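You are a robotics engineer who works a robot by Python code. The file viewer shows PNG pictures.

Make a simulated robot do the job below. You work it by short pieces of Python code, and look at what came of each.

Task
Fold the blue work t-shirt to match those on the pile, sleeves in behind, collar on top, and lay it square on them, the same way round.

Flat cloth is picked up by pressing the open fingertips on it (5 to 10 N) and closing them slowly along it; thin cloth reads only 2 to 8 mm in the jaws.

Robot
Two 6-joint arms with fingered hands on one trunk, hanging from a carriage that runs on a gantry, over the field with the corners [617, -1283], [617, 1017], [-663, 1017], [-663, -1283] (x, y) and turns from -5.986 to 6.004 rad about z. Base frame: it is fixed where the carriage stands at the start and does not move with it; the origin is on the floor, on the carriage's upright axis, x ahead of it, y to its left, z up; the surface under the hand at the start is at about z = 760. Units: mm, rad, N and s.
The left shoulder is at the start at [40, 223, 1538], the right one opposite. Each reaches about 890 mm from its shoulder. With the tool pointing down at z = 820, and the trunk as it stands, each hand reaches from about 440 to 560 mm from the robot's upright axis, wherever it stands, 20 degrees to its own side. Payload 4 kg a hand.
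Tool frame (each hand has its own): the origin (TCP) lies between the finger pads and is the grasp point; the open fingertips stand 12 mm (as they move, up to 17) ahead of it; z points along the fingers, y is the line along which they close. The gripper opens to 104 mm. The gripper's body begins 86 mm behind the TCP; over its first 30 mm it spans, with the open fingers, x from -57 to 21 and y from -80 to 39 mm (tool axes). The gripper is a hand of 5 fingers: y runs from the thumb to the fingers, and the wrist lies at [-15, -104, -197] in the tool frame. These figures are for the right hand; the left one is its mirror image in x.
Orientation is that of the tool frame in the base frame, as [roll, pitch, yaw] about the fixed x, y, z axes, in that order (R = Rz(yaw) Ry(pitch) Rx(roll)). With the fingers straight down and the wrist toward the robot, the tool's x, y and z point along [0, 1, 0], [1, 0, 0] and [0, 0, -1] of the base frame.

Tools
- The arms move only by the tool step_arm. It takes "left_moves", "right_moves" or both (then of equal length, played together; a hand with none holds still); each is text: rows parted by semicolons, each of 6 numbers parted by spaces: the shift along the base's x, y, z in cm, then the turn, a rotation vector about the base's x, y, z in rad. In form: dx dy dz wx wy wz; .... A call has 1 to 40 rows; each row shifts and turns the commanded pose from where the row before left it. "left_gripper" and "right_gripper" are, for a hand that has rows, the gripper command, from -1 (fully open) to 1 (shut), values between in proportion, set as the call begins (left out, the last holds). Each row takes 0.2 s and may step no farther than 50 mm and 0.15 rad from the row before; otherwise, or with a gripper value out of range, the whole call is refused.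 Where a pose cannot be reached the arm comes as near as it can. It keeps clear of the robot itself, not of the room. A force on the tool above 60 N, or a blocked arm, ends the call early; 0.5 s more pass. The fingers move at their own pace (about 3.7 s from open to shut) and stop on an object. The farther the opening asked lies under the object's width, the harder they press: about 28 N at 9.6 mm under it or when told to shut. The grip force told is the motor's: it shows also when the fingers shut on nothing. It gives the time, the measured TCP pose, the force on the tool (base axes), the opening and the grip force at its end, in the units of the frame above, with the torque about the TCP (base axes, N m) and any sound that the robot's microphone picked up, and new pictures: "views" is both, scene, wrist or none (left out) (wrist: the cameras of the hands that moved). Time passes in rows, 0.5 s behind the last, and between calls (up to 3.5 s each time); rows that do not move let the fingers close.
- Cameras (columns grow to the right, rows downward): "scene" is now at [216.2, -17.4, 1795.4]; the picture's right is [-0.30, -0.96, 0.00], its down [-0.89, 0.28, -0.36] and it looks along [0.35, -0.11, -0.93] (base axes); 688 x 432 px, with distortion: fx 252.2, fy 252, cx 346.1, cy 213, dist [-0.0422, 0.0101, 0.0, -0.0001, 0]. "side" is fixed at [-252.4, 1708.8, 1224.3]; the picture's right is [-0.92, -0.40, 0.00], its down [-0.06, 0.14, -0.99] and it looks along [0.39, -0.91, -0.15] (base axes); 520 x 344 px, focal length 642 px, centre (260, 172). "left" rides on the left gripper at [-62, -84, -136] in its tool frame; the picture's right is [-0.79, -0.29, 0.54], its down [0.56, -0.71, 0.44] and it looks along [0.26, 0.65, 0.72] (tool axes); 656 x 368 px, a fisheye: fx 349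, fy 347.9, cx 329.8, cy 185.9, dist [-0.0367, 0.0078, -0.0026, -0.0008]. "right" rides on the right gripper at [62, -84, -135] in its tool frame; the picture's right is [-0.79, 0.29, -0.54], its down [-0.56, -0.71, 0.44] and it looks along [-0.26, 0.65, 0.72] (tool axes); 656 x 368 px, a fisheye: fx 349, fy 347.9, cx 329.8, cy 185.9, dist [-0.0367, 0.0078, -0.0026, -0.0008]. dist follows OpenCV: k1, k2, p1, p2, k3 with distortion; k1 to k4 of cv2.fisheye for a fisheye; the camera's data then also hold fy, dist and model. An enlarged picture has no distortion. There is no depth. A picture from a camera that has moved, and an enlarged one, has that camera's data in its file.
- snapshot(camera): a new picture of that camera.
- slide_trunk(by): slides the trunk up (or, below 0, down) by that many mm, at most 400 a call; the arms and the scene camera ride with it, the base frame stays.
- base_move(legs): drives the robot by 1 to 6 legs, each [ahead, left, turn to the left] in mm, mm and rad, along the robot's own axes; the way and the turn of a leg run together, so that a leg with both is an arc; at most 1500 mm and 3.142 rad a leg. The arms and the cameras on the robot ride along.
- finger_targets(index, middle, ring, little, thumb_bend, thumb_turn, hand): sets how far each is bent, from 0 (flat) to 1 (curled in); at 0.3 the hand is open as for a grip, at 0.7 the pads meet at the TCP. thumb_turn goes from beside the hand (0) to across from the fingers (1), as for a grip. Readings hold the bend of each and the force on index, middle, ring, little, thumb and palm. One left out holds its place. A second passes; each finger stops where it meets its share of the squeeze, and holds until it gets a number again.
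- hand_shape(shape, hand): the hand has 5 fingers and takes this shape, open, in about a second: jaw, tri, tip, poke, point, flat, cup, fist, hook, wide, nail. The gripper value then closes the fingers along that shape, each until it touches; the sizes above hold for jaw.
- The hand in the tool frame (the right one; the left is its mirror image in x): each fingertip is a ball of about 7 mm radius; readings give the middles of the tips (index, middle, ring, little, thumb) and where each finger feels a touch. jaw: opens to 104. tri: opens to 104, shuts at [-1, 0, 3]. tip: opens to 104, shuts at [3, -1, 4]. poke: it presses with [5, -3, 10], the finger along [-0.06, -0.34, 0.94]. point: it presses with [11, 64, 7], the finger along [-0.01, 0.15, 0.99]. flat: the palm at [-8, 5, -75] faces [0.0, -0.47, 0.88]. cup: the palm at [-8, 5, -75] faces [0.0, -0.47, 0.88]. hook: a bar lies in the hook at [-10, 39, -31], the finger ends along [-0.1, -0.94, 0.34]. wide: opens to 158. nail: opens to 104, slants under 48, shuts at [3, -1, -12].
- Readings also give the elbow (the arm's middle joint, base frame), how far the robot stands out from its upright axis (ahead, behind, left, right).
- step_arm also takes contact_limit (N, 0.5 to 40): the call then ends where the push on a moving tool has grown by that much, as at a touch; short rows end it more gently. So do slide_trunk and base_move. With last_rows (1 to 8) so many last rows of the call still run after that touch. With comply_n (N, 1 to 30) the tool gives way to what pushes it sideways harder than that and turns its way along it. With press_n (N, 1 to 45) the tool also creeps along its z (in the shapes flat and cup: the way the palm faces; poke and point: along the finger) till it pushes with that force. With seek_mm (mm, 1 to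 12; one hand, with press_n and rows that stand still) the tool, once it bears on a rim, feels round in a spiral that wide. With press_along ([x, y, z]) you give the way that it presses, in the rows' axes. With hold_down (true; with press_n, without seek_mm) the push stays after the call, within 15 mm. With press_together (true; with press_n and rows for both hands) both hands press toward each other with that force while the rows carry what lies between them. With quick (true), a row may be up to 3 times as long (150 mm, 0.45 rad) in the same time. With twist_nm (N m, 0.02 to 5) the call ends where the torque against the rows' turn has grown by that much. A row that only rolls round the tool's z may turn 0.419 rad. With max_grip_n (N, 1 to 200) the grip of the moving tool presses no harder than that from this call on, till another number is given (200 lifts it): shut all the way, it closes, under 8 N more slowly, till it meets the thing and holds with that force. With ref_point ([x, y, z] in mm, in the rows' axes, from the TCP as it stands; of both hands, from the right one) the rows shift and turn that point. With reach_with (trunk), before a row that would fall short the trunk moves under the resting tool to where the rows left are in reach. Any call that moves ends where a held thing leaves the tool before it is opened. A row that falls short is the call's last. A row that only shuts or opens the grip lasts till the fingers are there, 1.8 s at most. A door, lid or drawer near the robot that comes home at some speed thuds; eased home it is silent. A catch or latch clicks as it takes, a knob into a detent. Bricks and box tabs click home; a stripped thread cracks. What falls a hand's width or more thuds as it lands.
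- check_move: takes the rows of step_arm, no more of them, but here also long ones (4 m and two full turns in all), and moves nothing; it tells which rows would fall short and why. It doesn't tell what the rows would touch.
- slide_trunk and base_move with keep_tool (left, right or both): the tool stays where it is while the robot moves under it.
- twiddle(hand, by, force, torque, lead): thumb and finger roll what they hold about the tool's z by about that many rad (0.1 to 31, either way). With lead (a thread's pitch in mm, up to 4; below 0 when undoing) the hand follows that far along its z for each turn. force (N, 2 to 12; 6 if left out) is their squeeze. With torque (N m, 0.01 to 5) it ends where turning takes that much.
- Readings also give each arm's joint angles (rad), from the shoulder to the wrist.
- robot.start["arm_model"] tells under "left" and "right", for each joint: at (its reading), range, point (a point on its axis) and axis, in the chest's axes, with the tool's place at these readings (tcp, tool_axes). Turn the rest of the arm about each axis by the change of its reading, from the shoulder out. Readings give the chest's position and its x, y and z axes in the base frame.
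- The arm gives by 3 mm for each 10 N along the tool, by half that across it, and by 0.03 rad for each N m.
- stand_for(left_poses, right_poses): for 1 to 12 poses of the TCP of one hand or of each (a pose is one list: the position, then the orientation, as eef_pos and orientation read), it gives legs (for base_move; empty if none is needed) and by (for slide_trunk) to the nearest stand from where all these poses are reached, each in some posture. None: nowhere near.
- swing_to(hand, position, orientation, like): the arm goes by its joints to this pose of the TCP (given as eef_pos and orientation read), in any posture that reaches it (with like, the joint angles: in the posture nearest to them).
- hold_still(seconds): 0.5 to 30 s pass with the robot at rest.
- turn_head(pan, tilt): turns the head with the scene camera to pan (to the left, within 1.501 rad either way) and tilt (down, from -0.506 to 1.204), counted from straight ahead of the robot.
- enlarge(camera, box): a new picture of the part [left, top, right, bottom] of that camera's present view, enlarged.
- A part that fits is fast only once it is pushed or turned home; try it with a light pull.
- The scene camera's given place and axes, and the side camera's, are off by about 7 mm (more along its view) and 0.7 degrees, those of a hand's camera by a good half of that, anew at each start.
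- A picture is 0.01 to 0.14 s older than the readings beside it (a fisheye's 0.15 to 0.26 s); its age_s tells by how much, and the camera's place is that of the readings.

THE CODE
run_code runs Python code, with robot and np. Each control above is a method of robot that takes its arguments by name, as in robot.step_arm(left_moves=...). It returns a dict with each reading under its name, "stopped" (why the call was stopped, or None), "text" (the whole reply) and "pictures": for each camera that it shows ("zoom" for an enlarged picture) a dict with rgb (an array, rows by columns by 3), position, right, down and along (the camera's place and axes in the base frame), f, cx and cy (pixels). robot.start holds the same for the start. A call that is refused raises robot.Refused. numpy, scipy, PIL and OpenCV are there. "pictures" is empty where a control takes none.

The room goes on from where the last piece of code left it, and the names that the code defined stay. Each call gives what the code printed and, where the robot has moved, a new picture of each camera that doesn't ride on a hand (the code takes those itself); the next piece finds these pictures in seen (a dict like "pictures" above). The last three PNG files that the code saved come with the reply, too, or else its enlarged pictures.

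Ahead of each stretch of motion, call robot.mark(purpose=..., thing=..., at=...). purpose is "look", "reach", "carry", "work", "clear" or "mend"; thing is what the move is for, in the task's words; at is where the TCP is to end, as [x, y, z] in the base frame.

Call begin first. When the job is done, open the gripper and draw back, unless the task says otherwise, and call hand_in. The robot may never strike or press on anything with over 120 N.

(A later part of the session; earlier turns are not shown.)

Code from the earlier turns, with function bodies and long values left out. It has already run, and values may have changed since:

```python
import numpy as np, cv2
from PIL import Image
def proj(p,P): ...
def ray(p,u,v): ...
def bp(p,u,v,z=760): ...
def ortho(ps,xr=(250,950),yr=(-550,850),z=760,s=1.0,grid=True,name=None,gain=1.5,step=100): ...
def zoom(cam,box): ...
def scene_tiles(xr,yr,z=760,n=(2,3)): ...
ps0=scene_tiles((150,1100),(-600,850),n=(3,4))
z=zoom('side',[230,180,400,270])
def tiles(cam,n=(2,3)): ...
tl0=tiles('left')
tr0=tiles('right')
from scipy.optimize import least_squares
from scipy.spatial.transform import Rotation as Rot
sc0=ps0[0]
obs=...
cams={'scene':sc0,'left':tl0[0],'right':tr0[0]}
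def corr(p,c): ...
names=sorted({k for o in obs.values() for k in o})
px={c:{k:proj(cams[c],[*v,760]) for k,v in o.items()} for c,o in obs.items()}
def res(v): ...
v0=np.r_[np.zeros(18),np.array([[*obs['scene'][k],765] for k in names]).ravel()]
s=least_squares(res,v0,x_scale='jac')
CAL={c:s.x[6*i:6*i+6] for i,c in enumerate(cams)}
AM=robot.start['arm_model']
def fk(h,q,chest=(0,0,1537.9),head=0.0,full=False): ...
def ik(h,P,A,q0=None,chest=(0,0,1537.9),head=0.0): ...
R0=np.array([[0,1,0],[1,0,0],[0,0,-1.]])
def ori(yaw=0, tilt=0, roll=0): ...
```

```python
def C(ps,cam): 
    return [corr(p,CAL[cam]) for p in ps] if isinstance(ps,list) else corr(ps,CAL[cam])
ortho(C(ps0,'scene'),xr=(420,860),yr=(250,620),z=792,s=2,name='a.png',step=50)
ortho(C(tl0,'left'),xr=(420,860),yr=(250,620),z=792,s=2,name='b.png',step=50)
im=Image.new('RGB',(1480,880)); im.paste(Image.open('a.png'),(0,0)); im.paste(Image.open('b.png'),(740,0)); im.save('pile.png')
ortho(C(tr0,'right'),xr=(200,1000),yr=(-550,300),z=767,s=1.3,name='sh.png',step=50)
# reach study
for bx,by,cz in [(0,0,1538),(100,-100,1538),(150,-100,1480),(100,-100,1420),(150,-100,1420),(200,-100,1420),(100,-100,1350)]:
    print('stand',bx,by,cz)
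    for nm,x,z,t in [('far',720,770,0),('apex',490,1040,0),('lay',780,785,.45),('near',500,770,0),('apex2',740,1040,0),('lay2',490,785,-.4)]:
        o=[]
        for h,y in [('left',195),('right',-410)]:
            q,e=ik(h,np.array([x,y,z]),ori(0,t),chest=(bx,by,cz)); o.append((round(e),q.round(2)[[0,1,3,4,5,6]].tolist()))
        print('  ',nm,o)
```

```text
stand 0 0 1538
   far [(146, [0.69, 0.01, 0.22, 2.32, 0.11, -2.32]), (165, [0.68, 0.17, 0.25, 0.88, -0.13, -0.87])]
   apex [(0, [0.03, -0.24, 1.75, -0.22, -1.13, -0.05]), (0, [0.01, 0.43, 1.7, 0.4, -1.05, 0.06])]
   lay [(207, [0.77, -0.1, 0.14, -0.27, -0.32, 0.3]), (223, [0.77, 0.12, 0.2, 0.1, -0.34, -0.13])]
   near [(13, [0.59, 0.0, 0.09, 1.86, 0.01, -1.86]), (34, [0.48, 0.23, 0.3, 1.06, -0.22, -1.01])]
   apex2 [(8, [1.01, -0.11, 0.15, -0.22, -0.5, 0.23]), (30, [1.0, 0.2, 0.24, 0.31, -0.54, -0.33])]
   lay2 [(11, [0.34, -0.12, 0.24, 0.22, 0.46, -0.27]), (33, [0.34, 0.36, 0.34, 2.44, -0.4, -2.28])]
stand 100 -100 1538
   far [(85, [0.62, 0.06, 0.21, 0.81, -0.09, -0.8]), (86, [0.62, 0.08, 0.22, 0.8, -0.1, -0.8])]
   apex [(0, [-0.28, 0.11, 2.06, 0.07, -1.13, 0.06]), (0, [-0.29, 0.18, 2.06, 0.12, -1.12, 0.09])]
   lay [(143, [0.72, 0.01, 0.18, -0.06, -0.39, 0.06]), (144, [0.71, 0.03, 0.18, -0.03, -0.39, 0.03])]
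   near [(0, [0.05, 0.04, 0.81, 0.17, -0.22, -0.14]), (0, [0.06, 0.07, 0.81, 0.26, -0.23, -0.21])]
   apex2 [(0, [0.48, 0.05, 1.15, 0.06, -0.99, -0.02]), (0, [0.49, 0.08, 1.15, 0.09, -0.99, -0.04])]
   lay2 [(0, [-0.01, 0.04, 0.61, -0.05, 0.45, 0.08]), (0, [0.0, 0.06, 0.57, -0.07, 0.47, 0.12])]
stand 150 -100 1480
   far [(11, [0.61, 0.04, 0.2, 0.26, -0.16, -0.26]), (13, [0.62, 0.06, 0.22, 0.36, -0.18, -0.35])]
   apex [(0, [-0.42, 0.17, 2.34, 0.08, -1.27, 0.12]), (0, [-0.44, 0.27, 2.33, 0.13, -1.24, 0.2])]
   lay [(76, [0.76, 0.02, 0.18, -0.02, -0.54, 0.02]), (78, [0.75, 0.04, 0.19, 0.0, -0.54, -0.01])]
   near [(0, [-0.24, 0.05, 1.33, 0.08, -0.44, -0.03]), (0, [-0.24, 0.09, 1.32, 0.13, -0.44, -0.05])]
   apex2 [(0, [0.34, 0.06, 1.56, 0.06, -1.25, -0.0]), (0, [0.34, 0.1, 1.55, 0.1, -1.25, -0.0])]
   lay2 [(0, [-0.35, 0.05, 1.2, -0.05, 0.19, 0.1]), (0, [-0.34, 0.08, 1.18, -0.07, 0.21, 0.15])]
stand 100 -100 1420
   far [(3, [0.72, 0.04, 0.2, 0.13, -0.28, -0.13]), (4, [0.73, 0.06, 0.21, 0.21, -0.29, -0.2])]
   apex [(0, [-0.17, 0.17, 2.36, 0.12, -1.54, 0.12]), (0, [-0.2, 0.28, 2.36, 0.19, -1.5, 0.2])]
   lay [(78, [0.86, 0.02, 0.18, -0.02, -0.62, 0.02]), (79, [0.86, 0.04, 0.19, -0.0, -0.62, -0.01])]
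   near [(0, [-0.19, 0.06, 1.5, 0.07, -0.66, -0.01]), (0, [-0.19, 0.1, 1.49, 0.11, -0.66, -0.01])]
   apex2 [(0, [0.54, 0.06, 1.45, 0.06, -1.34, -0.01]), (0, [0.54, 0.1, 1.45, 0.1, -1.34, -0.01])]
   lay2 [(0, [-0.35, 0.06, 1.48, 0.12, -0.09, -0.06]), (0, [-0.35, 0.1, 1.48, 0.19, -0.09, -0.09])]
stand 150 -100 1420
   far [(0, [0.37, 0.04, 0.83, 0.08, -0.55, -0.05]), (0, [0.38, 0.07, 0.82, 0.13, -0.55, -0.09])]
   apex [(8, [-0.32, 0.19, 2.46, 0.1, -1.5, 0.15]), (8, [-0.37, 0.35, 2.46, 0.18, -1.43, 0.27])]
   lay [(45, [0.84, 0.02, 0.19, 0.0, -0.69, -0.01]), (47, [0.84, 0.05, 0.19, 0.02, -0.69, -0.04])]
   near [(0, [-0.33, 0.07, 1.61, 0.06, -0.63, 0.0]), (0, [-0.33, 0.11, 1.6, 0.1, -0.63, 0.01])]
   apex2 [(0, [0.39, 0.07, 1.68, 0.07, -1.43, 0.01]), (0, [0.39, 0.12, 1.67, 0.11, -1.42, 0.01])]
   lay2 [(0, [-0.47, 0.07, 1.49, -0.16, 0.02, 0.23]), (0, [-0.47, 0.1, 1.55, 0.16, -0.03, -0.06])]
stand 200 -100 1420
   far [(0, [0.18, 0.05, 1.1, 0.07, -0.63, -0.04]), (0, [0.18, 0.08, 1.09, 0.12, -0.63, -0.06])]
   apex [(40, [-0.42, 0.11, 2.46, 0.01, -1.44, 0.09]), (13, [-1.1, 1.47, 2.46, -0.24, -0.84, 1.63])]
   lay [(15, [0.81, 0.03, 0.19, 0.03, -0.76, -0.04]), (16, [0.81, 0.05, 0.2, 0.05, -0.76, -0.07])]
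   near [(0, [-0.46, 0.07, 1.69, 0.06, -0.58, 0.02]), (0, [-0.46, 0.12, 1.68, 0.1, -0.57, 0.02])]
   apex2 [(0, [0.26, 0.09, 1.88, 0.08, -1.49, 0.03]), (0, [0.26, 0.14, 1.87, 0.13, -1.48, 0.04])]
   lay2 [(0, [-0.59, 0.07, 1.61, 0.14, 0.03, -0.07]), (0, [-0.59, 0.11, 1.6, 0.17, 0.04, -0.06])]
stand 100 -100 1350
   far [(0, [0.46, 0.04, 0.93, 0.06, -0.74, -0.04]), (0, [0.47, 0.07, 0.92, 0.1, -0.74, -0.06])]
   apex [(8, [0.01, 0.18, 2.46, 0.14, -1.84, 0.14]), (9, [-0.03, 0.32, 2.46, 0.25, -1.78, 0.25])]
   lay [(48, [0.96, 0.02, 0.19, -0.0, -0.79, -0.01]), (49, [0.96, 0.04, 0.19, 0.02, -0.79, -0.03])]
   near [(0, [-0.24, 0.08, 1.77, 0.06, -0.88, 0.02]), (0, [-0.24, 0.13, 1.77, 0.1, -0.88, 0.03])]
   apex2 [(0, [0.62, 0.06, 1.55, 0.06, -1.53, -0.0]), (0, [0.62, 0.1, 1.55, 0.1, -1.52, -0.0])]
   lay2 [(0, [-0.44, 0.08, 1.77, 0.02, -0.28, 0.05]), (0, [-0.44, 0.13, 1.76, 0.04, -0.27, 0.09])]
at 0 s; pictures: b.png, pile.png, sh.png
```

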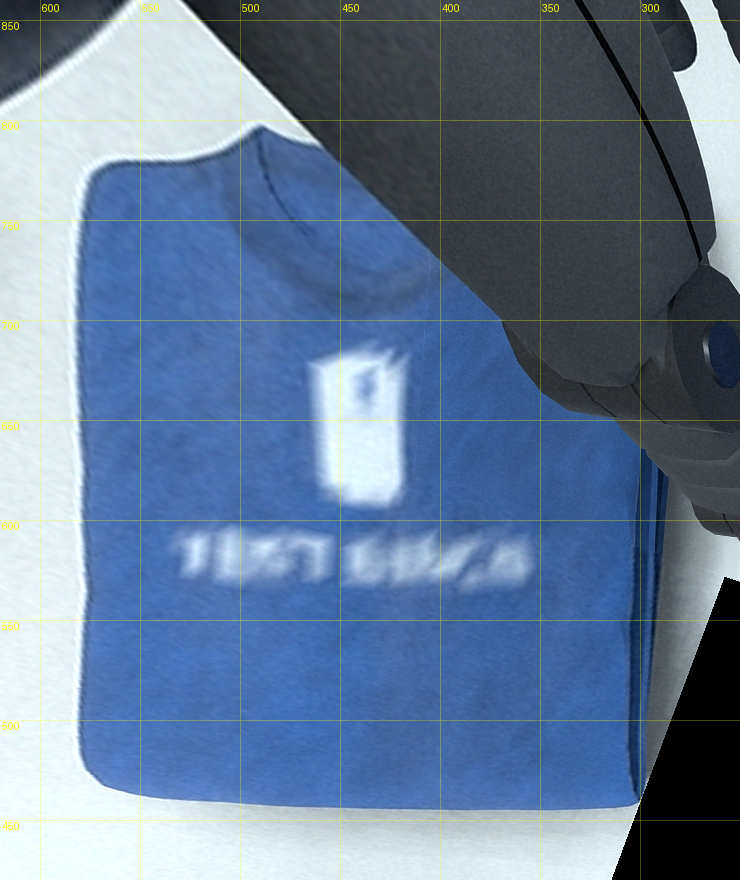

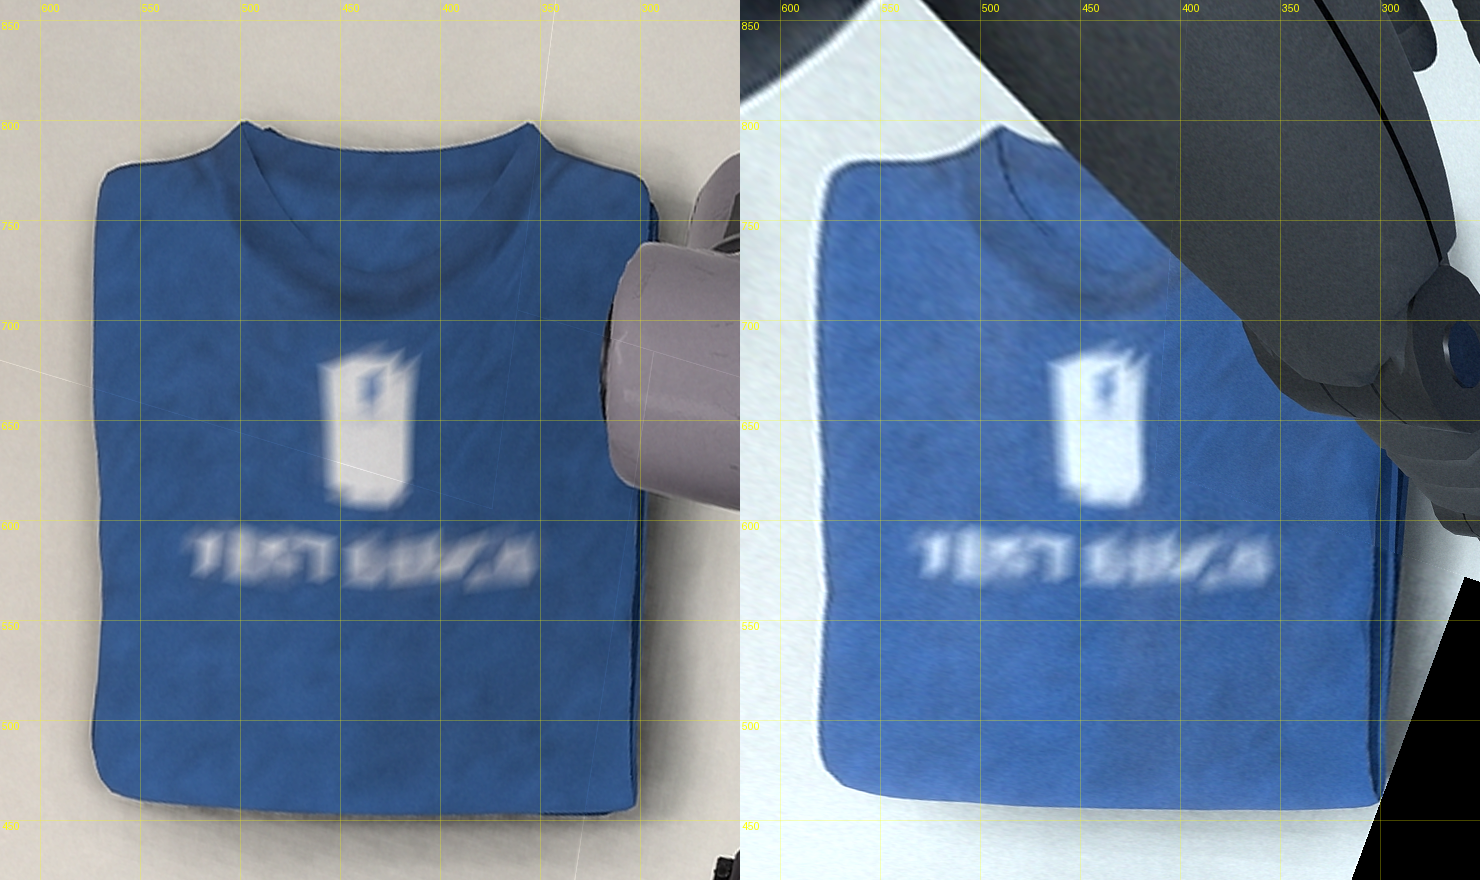

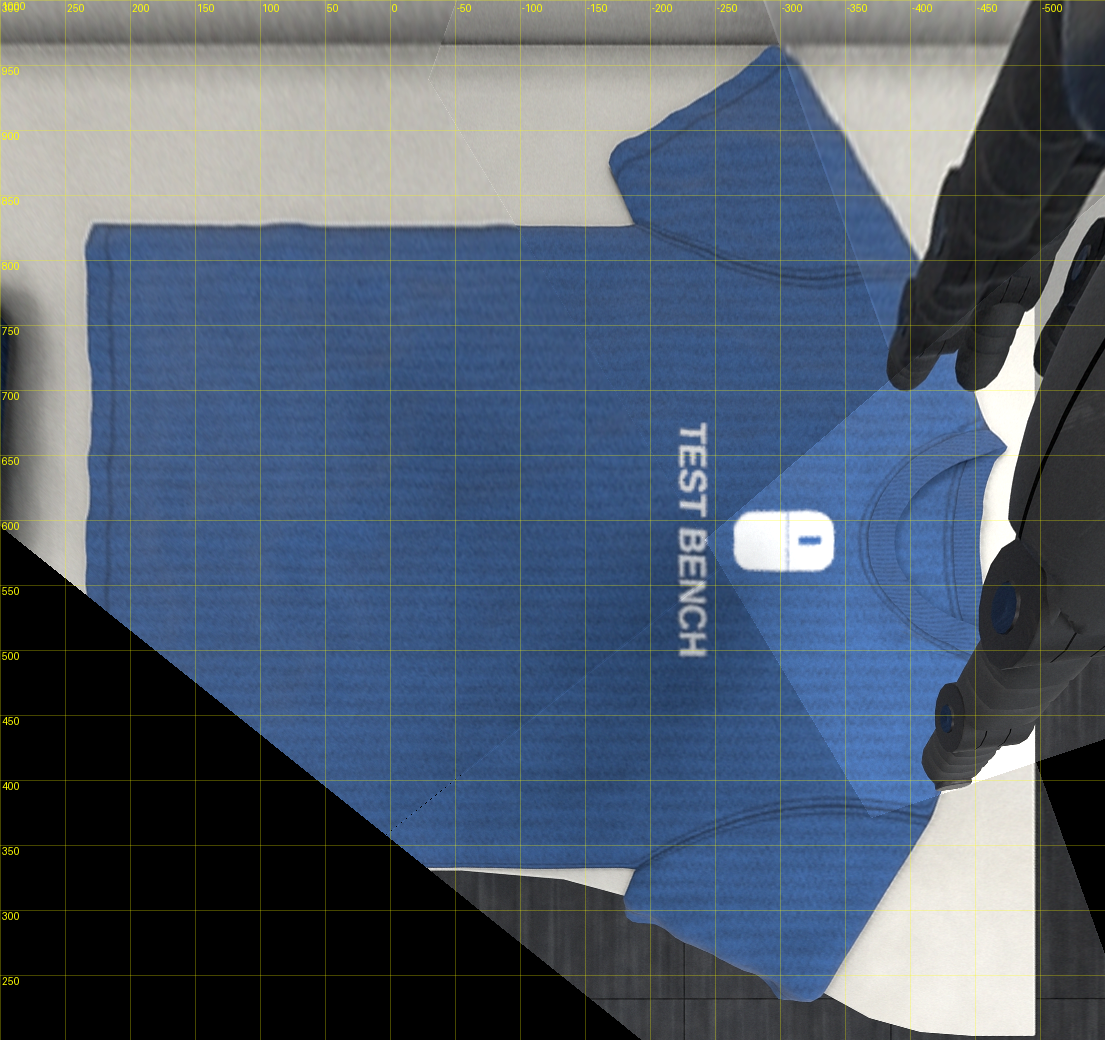

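```python
def margin(h,q):
    rg=np.array(AM[h]['range']); idx=[0,1,3,4,5,6]
    return min(np.min(q[idx]-rg[idx,0]),np.min(rg[idx,1]-q[idx]))
poses=[('far',721,768,0),('apex',500,1030,.25),('lay',765,785,.35),('near',485,768,0),('apex2',725,1030,0),('lay2',485,785,-.35)]
for bx in (180,210,240,270):
  for cz in (1430,1460,1490,1520):
    o=[]
    for nm,x,z,t in poses:
        q,e=ik('right',np.array([x,-410,z]),ori(0,t),chest=(bx,-107,cz)); o.append(f'{nm} {e:.0f} el{q[3]:.2f} w{q[5]:.2f}')
    print(bx,cz,' | '.join(o))
```

```text
180 1430 far 0 el0.92 w-0.55 | apex 0 el2.42 w-1.75 | lay 11 el0.20 w-0.65 | near 0 el1.63 w-0.55 | apex2 0 el1.82 w-1.42 | lay2 0 el1.57 w-0.03
180 1460 far 0 el0.69 w-0.41 | apex 0 el2.35 w-1.65 | lay 27 el0.19 w-0.57 | near 0 el1.49 w-0.46 | apex2 0 el1.76 w-1.33 | lay2 0 el1.50 w-0.02
180 1490 far 3 el0.21 w-0.15 | apex 0 el2.27 w-1.55 | lay 45 el0.19 w-0.48 | near 0 el1.35 w-0.37 | apex2 0 el1.69 w-1.24 | lay2 0 el1.21 w0.19
180 1520 far 26 el0.21 w-0.12 | apex 0 el2.19 w-1.45 | lay 64 el0.19 w-0.41 | near 0 el1.18 w-0.27 | apex2 0 el1.61 w-1.15 | lay2 0 el1.02 w0.30
210 1430 far 0 el1.07 w-0.59 | apex 9 el2.46 w-1.74 | lay 0 el0.52 w-0.84 | near 0 el1.67 w-0.51 | apex2 0 el1.93 w-1.45 | lay2 0 el1.59 w0.02
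210 1460 far 0 el0.88 w-0.47 | apex 0 el2.42 w-1.61 | lay 9 el0.20 w-0.60 | near 0 el1.53 w-0.43 | apex2 0 el1.87 w-1.35 | lay2 0 el1.42 w0.12
210 1490 far 0 el0.62 w-0.31 | apex 0 el2.34 w-1.51 | lay 27 el0.19 w-0.51 | near 0 el1.39 w-0.34 | apex2 0 el1.80 w-1.26 | lay2 0 el1.25 w0.22
210 1520 far 9 el0.21 w-0.11 | apex 0 el2.25 w-1.41 | lay 46 el0.19 w-0.43 | near 0 el1.23 w-0.25 | apex2 0 el1.72 w-1.17 | lay2 0 el1.05 w0.33
240 1430 far 0 el1.19 w-0.62 | apex 26 el2.46 w-1.76 | lay 0 el0.81 w-0.96 | near 0 el1.70 w-0.47 | apex2 0 el2.03 w-1.46 | lay2 0 el1.63 w0.04
240 1460 far 0 el1.02 w-0.50 | apex 6 el2.46 w-1.56 | lay 0 el0.55 w-0.79 | near 0 el1.57 w-0.39 | apex2 0 el1.97 w-1.37 | lay2 0 el1.44 w0.16
240 1490 far 0 el0.81 w-0.37 | apex 0 el2.40 w-1.46 | lay 10 el0.20 w-0.54 | near 0 el1.42 w-0.30 | apex2 0 el1.90 w-1.27 | lay2 0 el1.27 w0.26
240 1520 far 0 el0.49 w-0.19 | apex 0 el2.31 w-1.36 | lay 29 el0.20 w-0.45 | near 0 el1.27 w-0.22 | apex2 0 el1.82 w-1.18 | lay2 0 el1.08 w0.37
270 1430 far 0 el1.30 w-0.63 | apex 43 el2.46 w-1.77 | lay 0 el1.00 w-1.02 | near 0 el1.72 w-0.41 | apex2 0 el2.13 w-1.47 | lay2 0 el1.62 w0.12
270 1460 far 0 el1.14 w-0.52 | apex 22 el2.46 w-1.52 | lay 0 el0.81 w-0.89 | near 0 el1.59 w-0.34 | apex2 0 el2.06 w-1.37 | lay2 0 el1.45 w0.21
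270 1490 far 0 el0.95 w-0.40 | apex 0 el2.45 w-1.39 | lay 0 el0.53 w-0.71 | near 0 el1.45 w-0.26 | apex2 0 el1.99 w-1.28 | lay2 0 el1.28 w0.31
270 1520 far 0 el0.71 w-0.25 | apex 0 el2.36 w-1.30 | lay 12 el0.20 w-0.47 | near 0 el1.30 w-0.18 | apex2 0 el1.91 w-1.18 | lay2 0 el1.09 w0.41
at 0 s; pictures: none, as the robot has not moved
```

```python
from scipy.interpolate import CubicSpline, PchipInterpolator
S=dict(robot.start); LOG=[]
def upd(r):
    global S
    S=dict(S); S.update({k:v for k,v in r.items() if k!='pictures'}); LOG.append({k:v for k,v in r.items() if k!='pictures'}); return r
def pose(h): return np.array(S[h+'_eef_pos'],float),Rot.from_euler('xyz',S[h+'_orientation']).as_matrix()
def show(r=None,tips=False):
    print('t',S['time'],'stopped',S['stopped'],'chest',S['chest position'],S['robot x, y, heading'])
    for h in('left','right'):
        print(' ',h,S[h+'_eef_pos'],S[h+'_orientation'],'F',S[h+'_ft_force'],'w',S[h+'_gripper_width'],'g',S[h+'_grip_force'],'ff',S[h+'_finger forces'])
        if tips: print('    tips',S[h+'_fingertips'],'q',S[h+'_joint angles'])
def gw(w): return float(np.clip(1-w/52.,-1,1))
def plan(way,step=30,rstep=0.1,n=None,ease=True):
    """way: {hand:[(pos,R),...]} waypoints after the present pose -> smooth rows"""
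    hs=list(way); K=len(way[hs[0]])+1; Ps={};Rs={};base={}
    for h in hs:
        p0,r0=pose(h); base[h]=r0
        Ps[h]=np.array([p0]+[np.array(w[0],float) for w in way[h]])
        Rs[h]=np.array([np.zeros(3)]+[Rot.from_matrix(w[1]@r0.T).as_rotvec() for w in way[h]])
    seg=np.max([np.maximum(np.linalg.norm(np.diff(Ps[h],axis=0),axis=1)/step,np.linalg.norm(np.diff(Rs[h],axis=0),axis=1)/rstep) for h in hs],axis=0)+1e-6
    T=np.r_[0,np.cumsum(seg)]
    if n is None: n=int(np.ceil(T[-1]))+(2 if ease else 0)
    w=np.ones(n)
    if ease and n>=5: w[[0,-1]]=.35; w[[1,-2]]=.75
    ts=np.r_[0,np.cumsum(w)]/w.sum()*T[-1]
    out={}
    for h in hs:
        P=PchipInterpolator(T,Ps[h])(ts); R=Rot.from_rotvec(PchipInterpolator(T,Rs[h])(ts))
        rows=[np.r_[(P[i+1]-P[i])/10,(R[i+1]*R[i].inv()).as_rotvec()] for i in range(n)]
        out[h+'_moves']='; '.join(' '.join(f'{v:.4f}' for v in r) for r in rows)
    return out
def go(way,step=30,rstep=.1,n=None,ease=True,check=False,**kw):
    m=plan(way,step,rstep,n,ease)
    if check: 
        print(robot.check_move(**m)['text']); return
    return upd(robot.step_arm(**m,**kw))
def still(n): return '; '.join(['0 0 0 0 0 0']*n)
robot.mark(purpose='reach',thing='blue work t-shirt, far side at hem and shoulder',at=[721,197,790])
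go({'left':[((471,304,915),ori())],'right':[((471,-301,915),ori())]},step=35,left_gripper=gw(72),right_gripper=gw(72)); show(tips=True)
upd(robot.base_move(legs=[[250,-107,0]])); show()
upd(robot.slide_trunk(by=1475-S['chest position'][2])); show(tips=True)
def B(p,g=1.6): return Image.fromarray(np.clip(p['rgb']*g,0,255).astype(np.uint8))
def snap(c): return robot.snapshot(camera=c)['pictures'][c]
def hands(name='h.png'):
    a,b=snap('left'),snap('right'); im=Image.new('RGB',(1312,368)); im.paste(B(a),(0,0)); im.paste(B(b),(656,0)); im.save(name); return a,b
hands()
tl1=tiles('left');tr1=tiles('right')
a=ortho(C(tl1,'left'),xr=(600,900),yr=(0,300),z=767,s=2,step=50); b=ortho(C(tr1,'right'),xr=(600,900),yr=(-520,-220),z=767,s=2,step=50)
im=Image.new('RGB',(1200,600)); im.paste(a,(0,0)); im.paste(b,(600,0)); im.save('oh.png')
```

```text
t 0.7 stopped None chest [-0.0, 0.0, 1537.9] [1.5, -3.7, -0.001]
  left [603.6, 143.6, 951.9] [-3.142, 0.0, 1.571] F [0.1, -0.3, -0.2] w 79.2 g 0.1 ff [0.1, 0.1, 0.0, 0.1, 0.1, 0.0]
    tips [[-9.7, 46.7, 3.9], [10.3, 46.8, 4.2], [29.8, 45.7, 0.3], [53.5, 47.1, -14.0], [0.0, -47.2, 3.7]] q [0.401, -0.229, 0.0, 0.923, -0.347, -0.702, 0.213]
  right [433.8, -331.6, 987.2] [-3.141, 0.0, 1.571] F [-0.4, 0.0, 0.0] w 78.9 g 0.1 ff [0.1, 0.0, 0.0, 0.0, 0.0, 0.0]
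    tips [[10.1, 46.9, 3.2], [-10.3, 46.9, 3.8], [-29.8, 45.3, -0.8], [-53.3, 47.8, -14.3], [-0.2, -47.4, 2.7]] q [-0.157, 0.197, 0.0, 1.772, 0.168, -0.967, 0.047]
t 2.9 stopped None chest [252.5, -110.6, 1537.9] [247.9, -109.9, 0.003]
  left [856.3, 31.9, 952.0] [-3.142, 0.0, 1.569] F [0.0, 0.1, 0.0] w 73.5 g 0.0 ff [0.1, 0.0, 0.1, 0.0, 0.0, 0.0]
  right [685.9, -443.0, 986.3] [-3.141, 0.0, 1.569] F [-0.3, -0.3, -0.3] w 72.5 g 0.1 ff [0.1, 0.0, 0.0, 0.1, 0.1, 0.1]
t 4.2 stopped None chest [253.0, -110.8, 1475.0] [248.4, -110.1, 0.003]
  left [857.0, 31.6, 889.5] [-3.142, 0.0, 1.569] F [0.0, 0.2, -0.2] w 73.5 g 0.1 ff [0.1, 0.0, 0.0, 0.0, 0.0, 0.0]
    tips [[-8.8, 43.7, 4.4], [10.7, 42.9, 4.3], [29.9, 44.5, -0.2], [53.0, 43.4, -13.5], [0.2, -43.5, 2.9]] q [0.401, -0.229, 0.0, 0.923, -0.347, -0.703, 0.213]
  right [686.6, -443.2, 923.4] [-3.141, -0.002, 1.569] F [0.3, 0.2, 0.1] w 72.5 g 0.2 ff [0.1, 0.1, 0.0, 0.0, 0.1, 0.0]
    tips [[9.3, 42.9, 4.3], [-9.7, 42.8, 4.3], [-30.3, 42.9, 0.0], [-52.4, 43.3, -12.7], [0.8, -43.7, 3.2]] q [-0.155, 0.197, 0.0, 1.768, 0.168, -0.965, 0.047]
at 4 s; pictures: scene, side, h.png, oh.png
```

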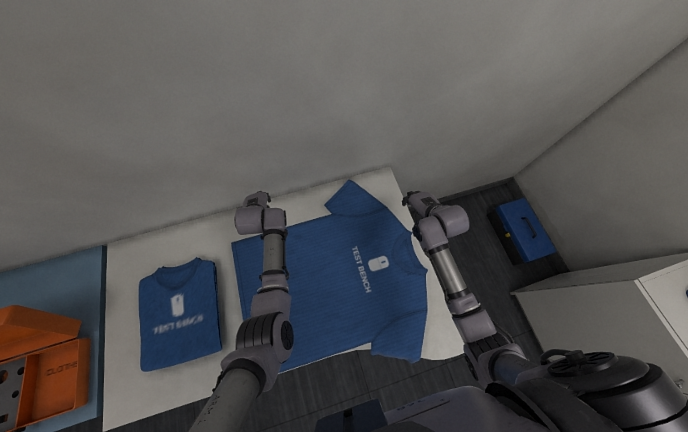

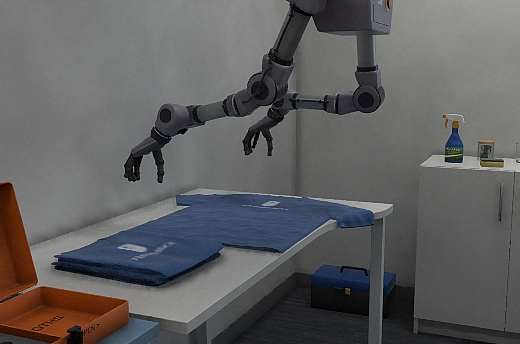

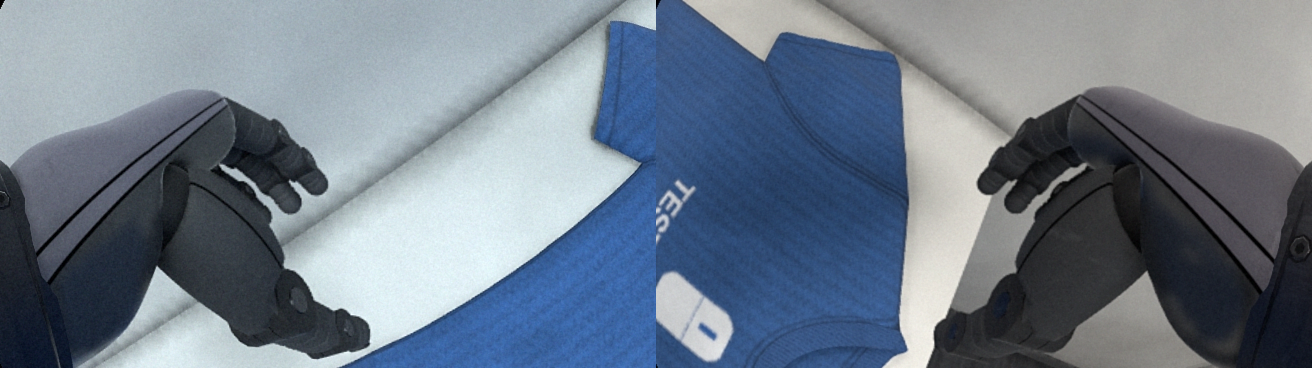

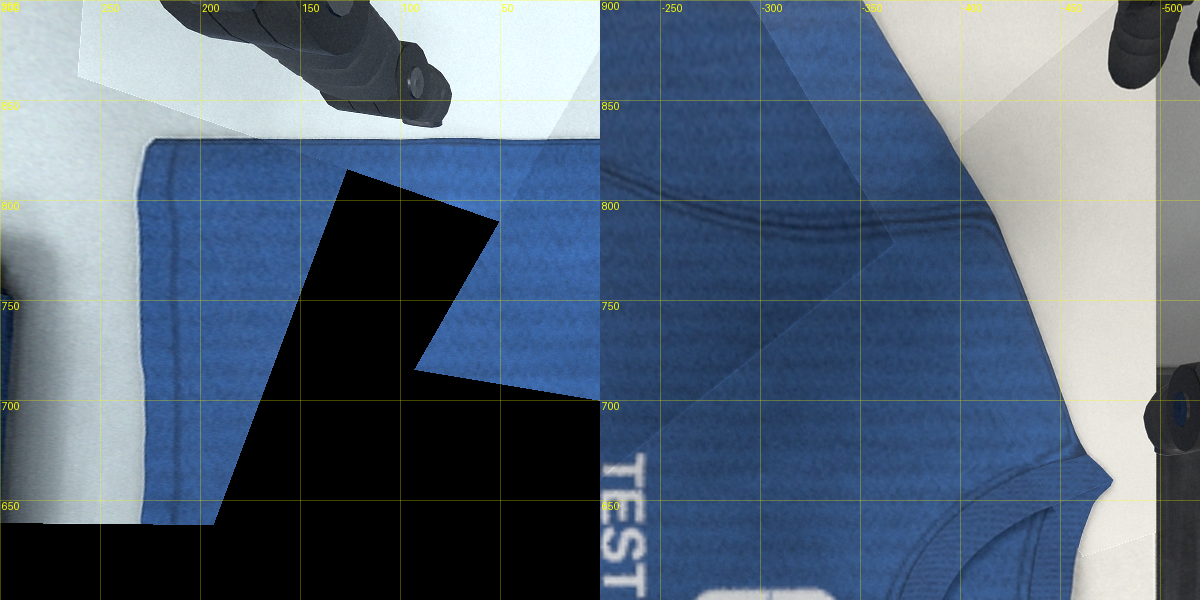

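```python
print(LOG[0]['text'])
m=plan({'left':[((721,197,800),ori())],'right':[((721,-410,800),ori())]},step=35)
print(m)
print(robot.check_move(**m)['text'])
```

```text
time: 0.7
left_eef_pos: [603.6, 143.6, 951.9]
left_orientation: [-3.142, 0.0, 1.571]
left_ft_force: [0.1, -0.3, -0.2]
left_wrist_torque: [0.04, -0.01, 0.02]
left_gripper_width: 79.2
left_grip_force: 0.1
left_shape: jaw
left_bend: [0.4, 0.39, 0.4, 0.39, 0.42, 0.99]
left_finger forces: [0.1, 0.1, 0.0, 0.1, 0.1, 0.0]
left_fingertips: [[-9.7, 46.7, 3.9], [10.3, 46.8, 4.2], [29.8, 45.7, 0.3], [53.5, 47.1, -14.0], [0.0, -47.2, 3.7]]
left_joint angles: [0.401, -0.229, 0.0, 0.923, -0.347, -0.702, 0.213]
left_elbow: [199.0, 145.0, 1241.0]
left hand out of reach, approached as far as the arm can: row 1 (row 1: the arm would meet the robot's body; short by 5.0 mm and 0.0 rad)
right_eef_pos: [433.8, -331.6, 987.2]
right_orientation: [-3.141, 0.0, 1.571]
right_ft_force: [-0.4, 0.0, 0.0]
right_wrist_torque: [-0.01, -0.05, -0.01]
right_gripper_width: 78.9
right_grip_force: 0.1
right_shape: jaw
right_bend: [0.39, 0.39, 0.4, 0.39, 0.42, 0.99]
right_finger forces: [0.1, 0.0, 0.0, 0.0, 0.0, 0.0]
right_fingertips: [[10.1, 46.9, 3.2], [-10.3, 46.9, 3.8], [-29.8, 45.3, -0.8], [-53.3, 47.8, -14.3], [-0.2, -47.4, 2.7]]
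right_joint angles: [-0.157, 0.197, 0.0, 1.772, 0.168, -0.967, 0.047]
right_elbow: [17.0, -290.0, 1199.9]
left joints allow a turn about the tool's z of: [1.047, 0.0]
right joints allow a turn about the tool's z of: [2.618, -2.269]
trunk travel left (down, up): [-711.0, 89.0]
robot x, y, heading: [1.5, -3.7, -0.001]
stands out: [680.0, 90.0, 290.0, 390.0]
chest position: [-0.0, 0.0, 1537.9]
chest axes: [[1.0, 0.0, 0.0], [0.0, 1.0, -0.0001], [0.0, 0.0001, 1.0]]
head pan, tilt: [-0.3, 1.201]
{'left_moves': '-0.6611 0.8040 -0.4351 0.0000 0.0000 0.0001; -1.4167 1.7229 -0.9323 0.0000 0.0000 0.0002; -1.8889 2.2972 -1.2431 0.0000 0.0001 0.0002; -1.8889 2.2972 -1.2431 0.0000 0.0001 0.0002; -1.8889 2.2972 -1.2431 0.0000 0.0001 0.0002; -1.8889 2.2972 -1.2431 0.0000 0.0001 0.0002; -1.8889 2.2972 -1.2431 0.0000 0.0001 0.0002; -1.4167 1.7229 -0.9323 0.0000 0.0000 0.0002; -0.6611 0.8040 -0.4351 0.0000 0.0000 0.0001', 'right_moves': '0.1672 0.1614 -0.5999 -0.0001 -0.0000 0.0001; 0.3583 0.3458 -1.2854 -0.0002 -0.0001 0.0002; 0.4778 0.4611 -1.7139 -0.0003 -0.0001 0.0002; 0.4778 0.4611 -1.7139 -0.0003 -0.0001 0.0002; 0.4778 0.4611 -1.7139 -0.0003 -0.0001 0.0002; 0.4778 0.4611 -1.7139 -0.0003 -0.0001 0.0002; 0.4778 0.4611 -1.7139 -0.0003 -0.0001 0.0002; 0.3583 0.3458 -1.2854 -0.0002 -0.0001 0.0002; 0.1672 0.1614 -0.5999 -0.0001 -0.0000 0.0001'}
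every row is in reach
left fingertips at the last pose, as now bent (base frame): [[763.0, 188.0, 796.0], [763.0, 207.0, 796.0], [764.0, 227.0, 800.0], [763.0, 249.0, 813.0], [676.0, 197.0, 797.0]]
right fingertips at the last pose, as now bent (base frame): [[763.0, -401.0, 796.0], [763.0, -420.0, 796.0], [763.0, -440.0, 800.0], [763.0, -462.0, 813.0], [676.0, -410.0, 797.0]]
at 4 s; pictures: scene, side
```

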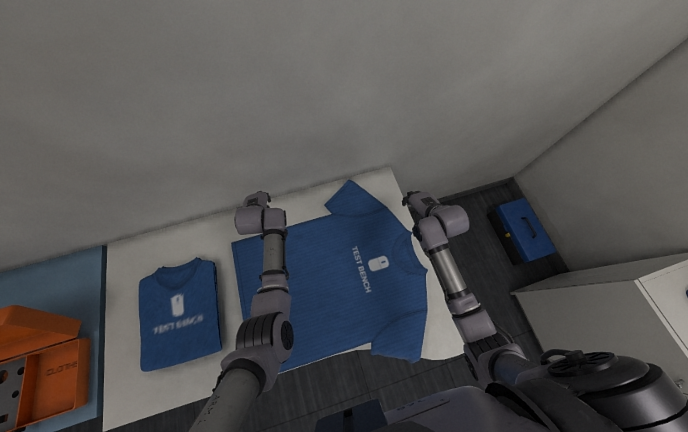

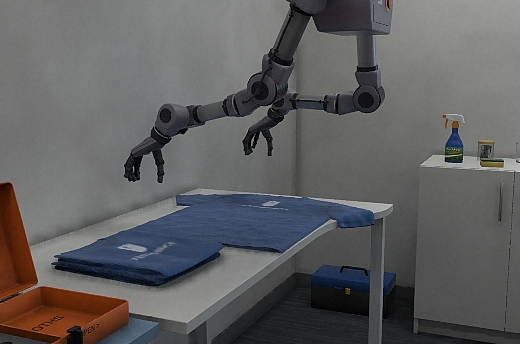

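```python
def go(way,step=30,rstep=.1,n=None,ease=True,check=False,force=False,**kw):
    m=plan(way,step,rstep,n,ease)
    t=robot.check_move(**m)['text']
    if check: print(t); return
    if not t.startswith('every row is in reach') and not force: raise RuntimeError(t)
    r=upd(robot.step_arm(**m,**kw))
    for l in r['text'].split('\n'):
        if 'out of reach' in l or 'sound' in l or 'stop' in l: print('!!',l)
    return r
def both(pts,yl,yr): 
    return {'left':[((x,yl,z),ori(0,t)) for x,z,t in pts],'right':[((x,yr,z),ori(0,t)) for x,z,t in pts]}
pts=[(721,800,0),(721,772,0),(690,830,.05),(600,930,.2),(515,1020,.35),(620,900,.4),(730,790,.4)]
go(both(pts,197,-410),step=40,check=True)
```

```text
left hand would fall short: row 1, 2, 3, 4 (row 1: the arm would meet the robot's body; short by 23.0 mm and 0.0 rad; another posture of the arm reaches the last pose; with reach_with the robot looks for a place from which the rows are in reach)
left fingertips at the last pose, as now bent (base frame): [[767.0, 188.0, 769.0], [767.0, 207.0, 769.0], [770.0, 227.0, 773.0], [774.0, 249.0, 785.0], [687.0, 197.0, 804.0]]
right fingertips at the last pose, as now bent (base frame): [[767.0, -401.0, 770.0], [767.0, -420.0, 770.0], [769.0, -440.0, 773.0], [774.0, -462.0, 785.0], [687.0, -410.0, 804.0]]
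at 4 s; pictures: scene, side
```

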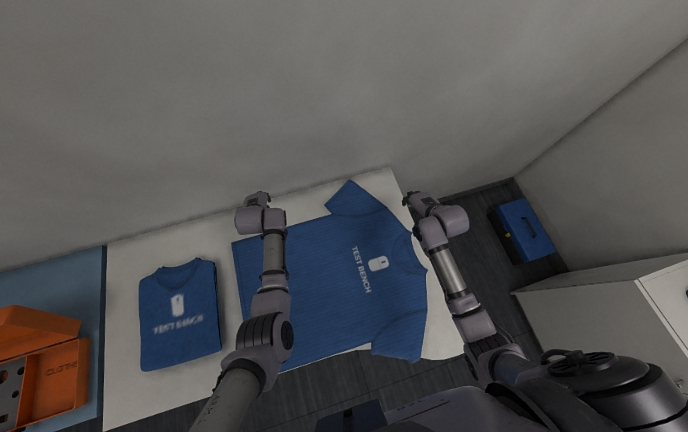

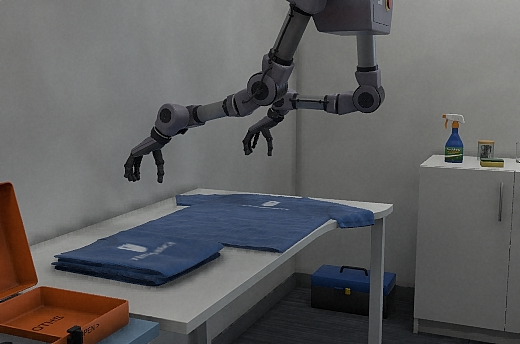

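```python
robot.mark(purpose='reach',thing='blue work t-shirt, far side at hem and shoulder',at=[722,199,787])
go({'left':[((825,110,870),ori()),((735,192,820),ori()),((722,199,787),ori())],
    'right':[((700,-430,875),ori()),((720,-414,820),ori()),((722,-412,787),ori())]},step=35); show(tips=True)
hands()
z=zoom('side',[130,150,330,260]); B(z).resize((1040,688),Image.BICUBIC).save('s.png')
```

```text
t 6.7 stopped None chest [252.9, -110.8, 1475.0] [248.3, -110.1, 0.003]
  left [722.1, 199.1, 786.7] [3.14, 0.0, 1.569] F [0.2, 0.0, 0.3] w 73.5 g 0.0 ff [0.0, 0.0, 0.0, 0.1, 0.0, 0.0]
    tips [[-8.8, 43.7, 4.4], [10.7, 42.9, 4.3], [29.9, 44.5, -0.2], [53.0, 43.4, -13.5], [0.2, -43.5, 2.9]] q [0.073, 0.079, 0.0, 1.094, 0.133, -0.524, -0.073]
  right [721.7, -411.3, 787.5] [-3.141, -0.002, 1.569] F [-0.2, 0.2, -0.1] w 72.6 g 0.1 ff [0.0, 0.0, 0.0, 0.1, 0.1, 0.0]
    tips [[9.3, 42.9, 4.3], [-9.7, 42.8, 4.3], [-30.3, 42.9, 0.0], [-52.4, 43.3, -12.7], [0.8, -43.7, 3.2]] q [0.072, 0.058, 0.0, 1.101, 0.098, -0.527, -0.052]
at 7 s; pictures: scene, side, h.png, s.png
```

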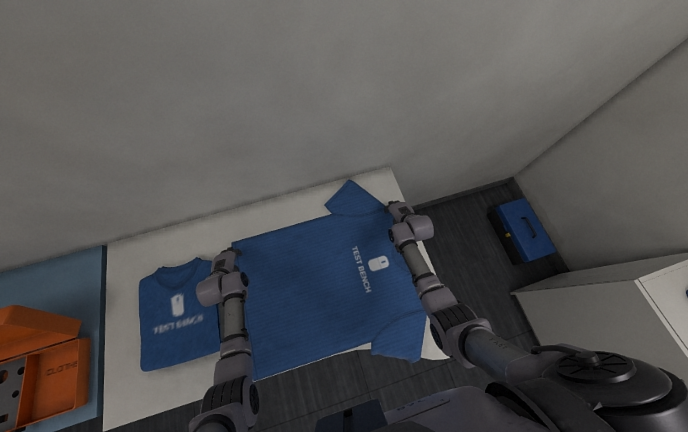

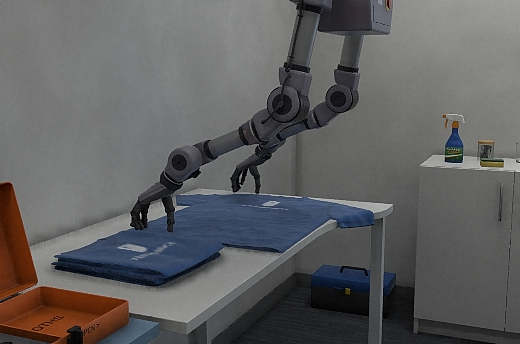

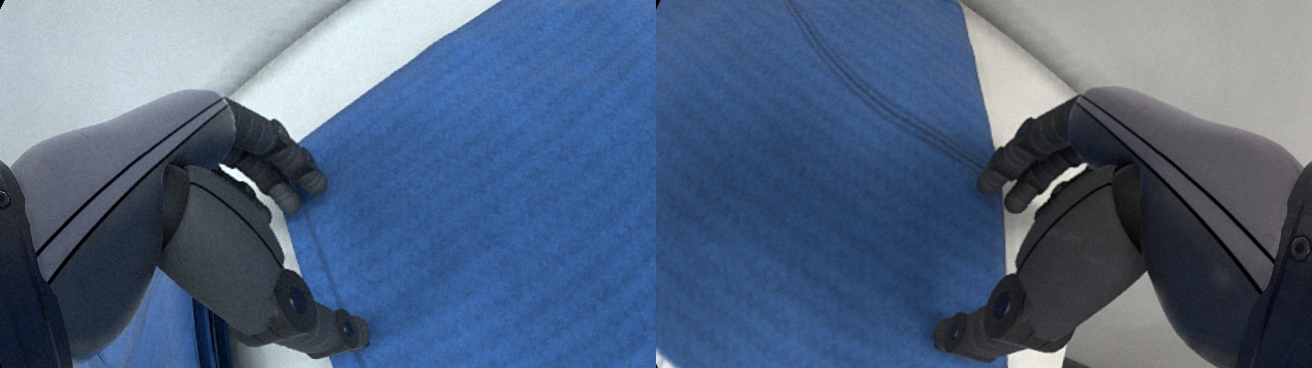

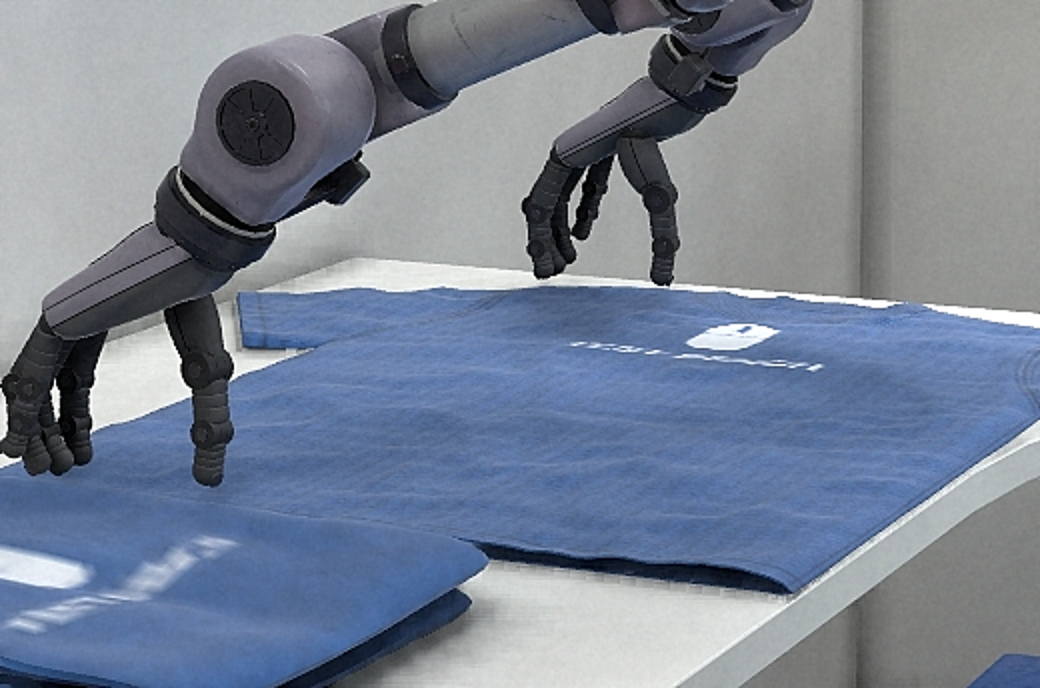

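```python
robot.mark(purpose='work',thing='pinch up the blue work t-shirt on the far fold line',at=[722,199,772])
upd(robot.step_arm(left_moves='0 0 -0.4 0 0 0; 0 0 -0.4 0 0 0; '+still(5),right_moves='0 0.5 -0.4 0 0 0; 0 0.2 -0.4 0 0 0; '+still(5),press_n=7)); show(tips=True)
print([l for l in S['text'].split('\n') if 'press' in l or 'touch' in l or 'mean' in l])
```

```text
t 8.6 stopped None chest [253.1, -110.7, 1475.0] [248.4, -110.1, 0.003]
  left [723.4, 199.5, 772.4] [3.135, -0.002, 1.569] F [-1.6, -0.1, 6.2] w 68.8 g 0.1 ff [0.0, 0.0, 0.0, 0.0, 0.1, 0.1]
    tips [[-9.9, 43.9, 3.2], [10.2, 43.0, 2.5], [29.9, 44.5, -0.2], [53.0, 43.4, -13.5], [-1.1, -44.2, 2.2]] q [0.103, 0.075, 0.0, 1.004, 0.143, -0.457, -0.089]
  right [723.6, -404.8, 772.4] [3.136, 0.0, 1.569] F [-1.7, 0.6, 7.5] w 70.0 g 0.1 ff [0.1, 0.1, 0.0, 0.0, 0.1, 0.0]
    tips [[9.0, 43.7, 3.3], [-9.7, 42.8, 4.3], [-30.3, 42.9, 0.0], [-52.4, 43.3, -12.7], [0.0, -44.8, 2.4]] q [0.101, 0.044, 0.0, 1.005, 0.082, -0.457, -0.051]
['left_mean force: [-1.62, -0.02, 7.18]', 'right_mean force: [-1.48, -0.3, 6.46]']
at 9 s; pictures: scene, side
```

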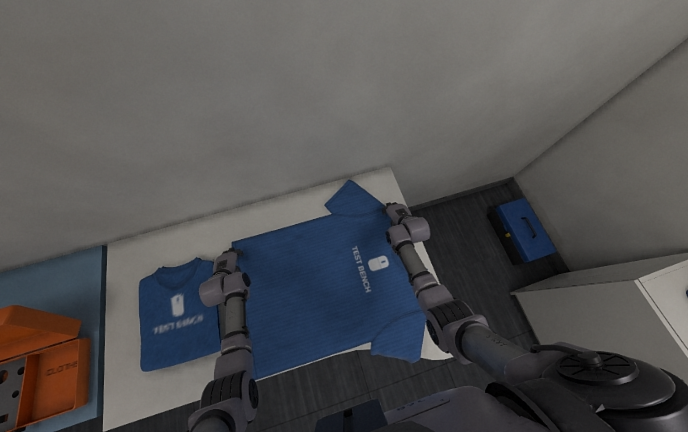

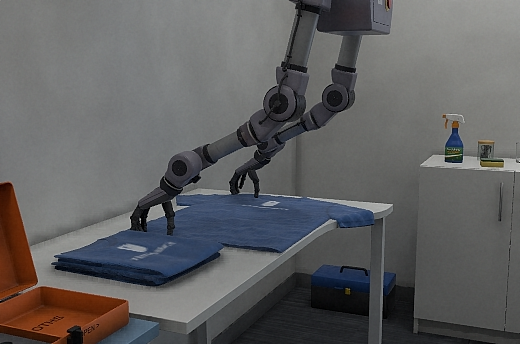

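```python
upd(robot.step_arm(left_moves=still(14),right_moves=still(14),press_n=7,left_gripper=1,right_gripper=1)); show(tips=True)
print([l for l in S['text'].split('\n') if 'press' in l or 'touch' in l or 'mean' in l])
hands()
z=zoom('side',[110,160,310,270]); B(z).resize((1040,688),Image.BICUBIC).save('s.png')
```

```text
t 15.2 stopped None chest [253.4, -110.8, 1475.0] [248.4, -110.1, 0.003]
  left [724.7, 198.8, 773.9] [3.136, 0.0, 1.571] F [0.5, -0.5, 6.1] w 0.0 g 27.9 ff [0.1, 0.0, 0.1, 0.0, 0.1, 0.0]
    tips [[-5.9, 3.9, 5.1], [9.7, 3.6, 5.1], [26.1, 1.0, 1.1], [43.3, 0.9, -11.5], [0.6, -11.3, 3.2]] q [0.105, 0.075, 0.0, 1.009, 0.143, -0.466, -0.087]
  right [724.4, -404.2, 773.7] [3.138, 0.0, 1.567] F [-0.3, 0.9, 7.0] w 0.0 g 28.5 ff [0.1, 0.1, 0.1, 0.1, 0.0, 0.0]
    tips [[6.4, 2.9, 4.0], [-9.7, 3.3, 5.0], [-26.4, 1.2, 1.2], [-43.4, 1.3, -12.1], [-1.4, -13.9, 4.0]] q [0.101, 0.042, 0.0, 1.011, 0.077, -0.464, -0.047]
['left_mean force: [0.08, -0.87, 6.98]', 'right_mean force: [-0.24, 1.02, 6.97]']
at 15 s; pictures: scene, side, h.png, s.png
```

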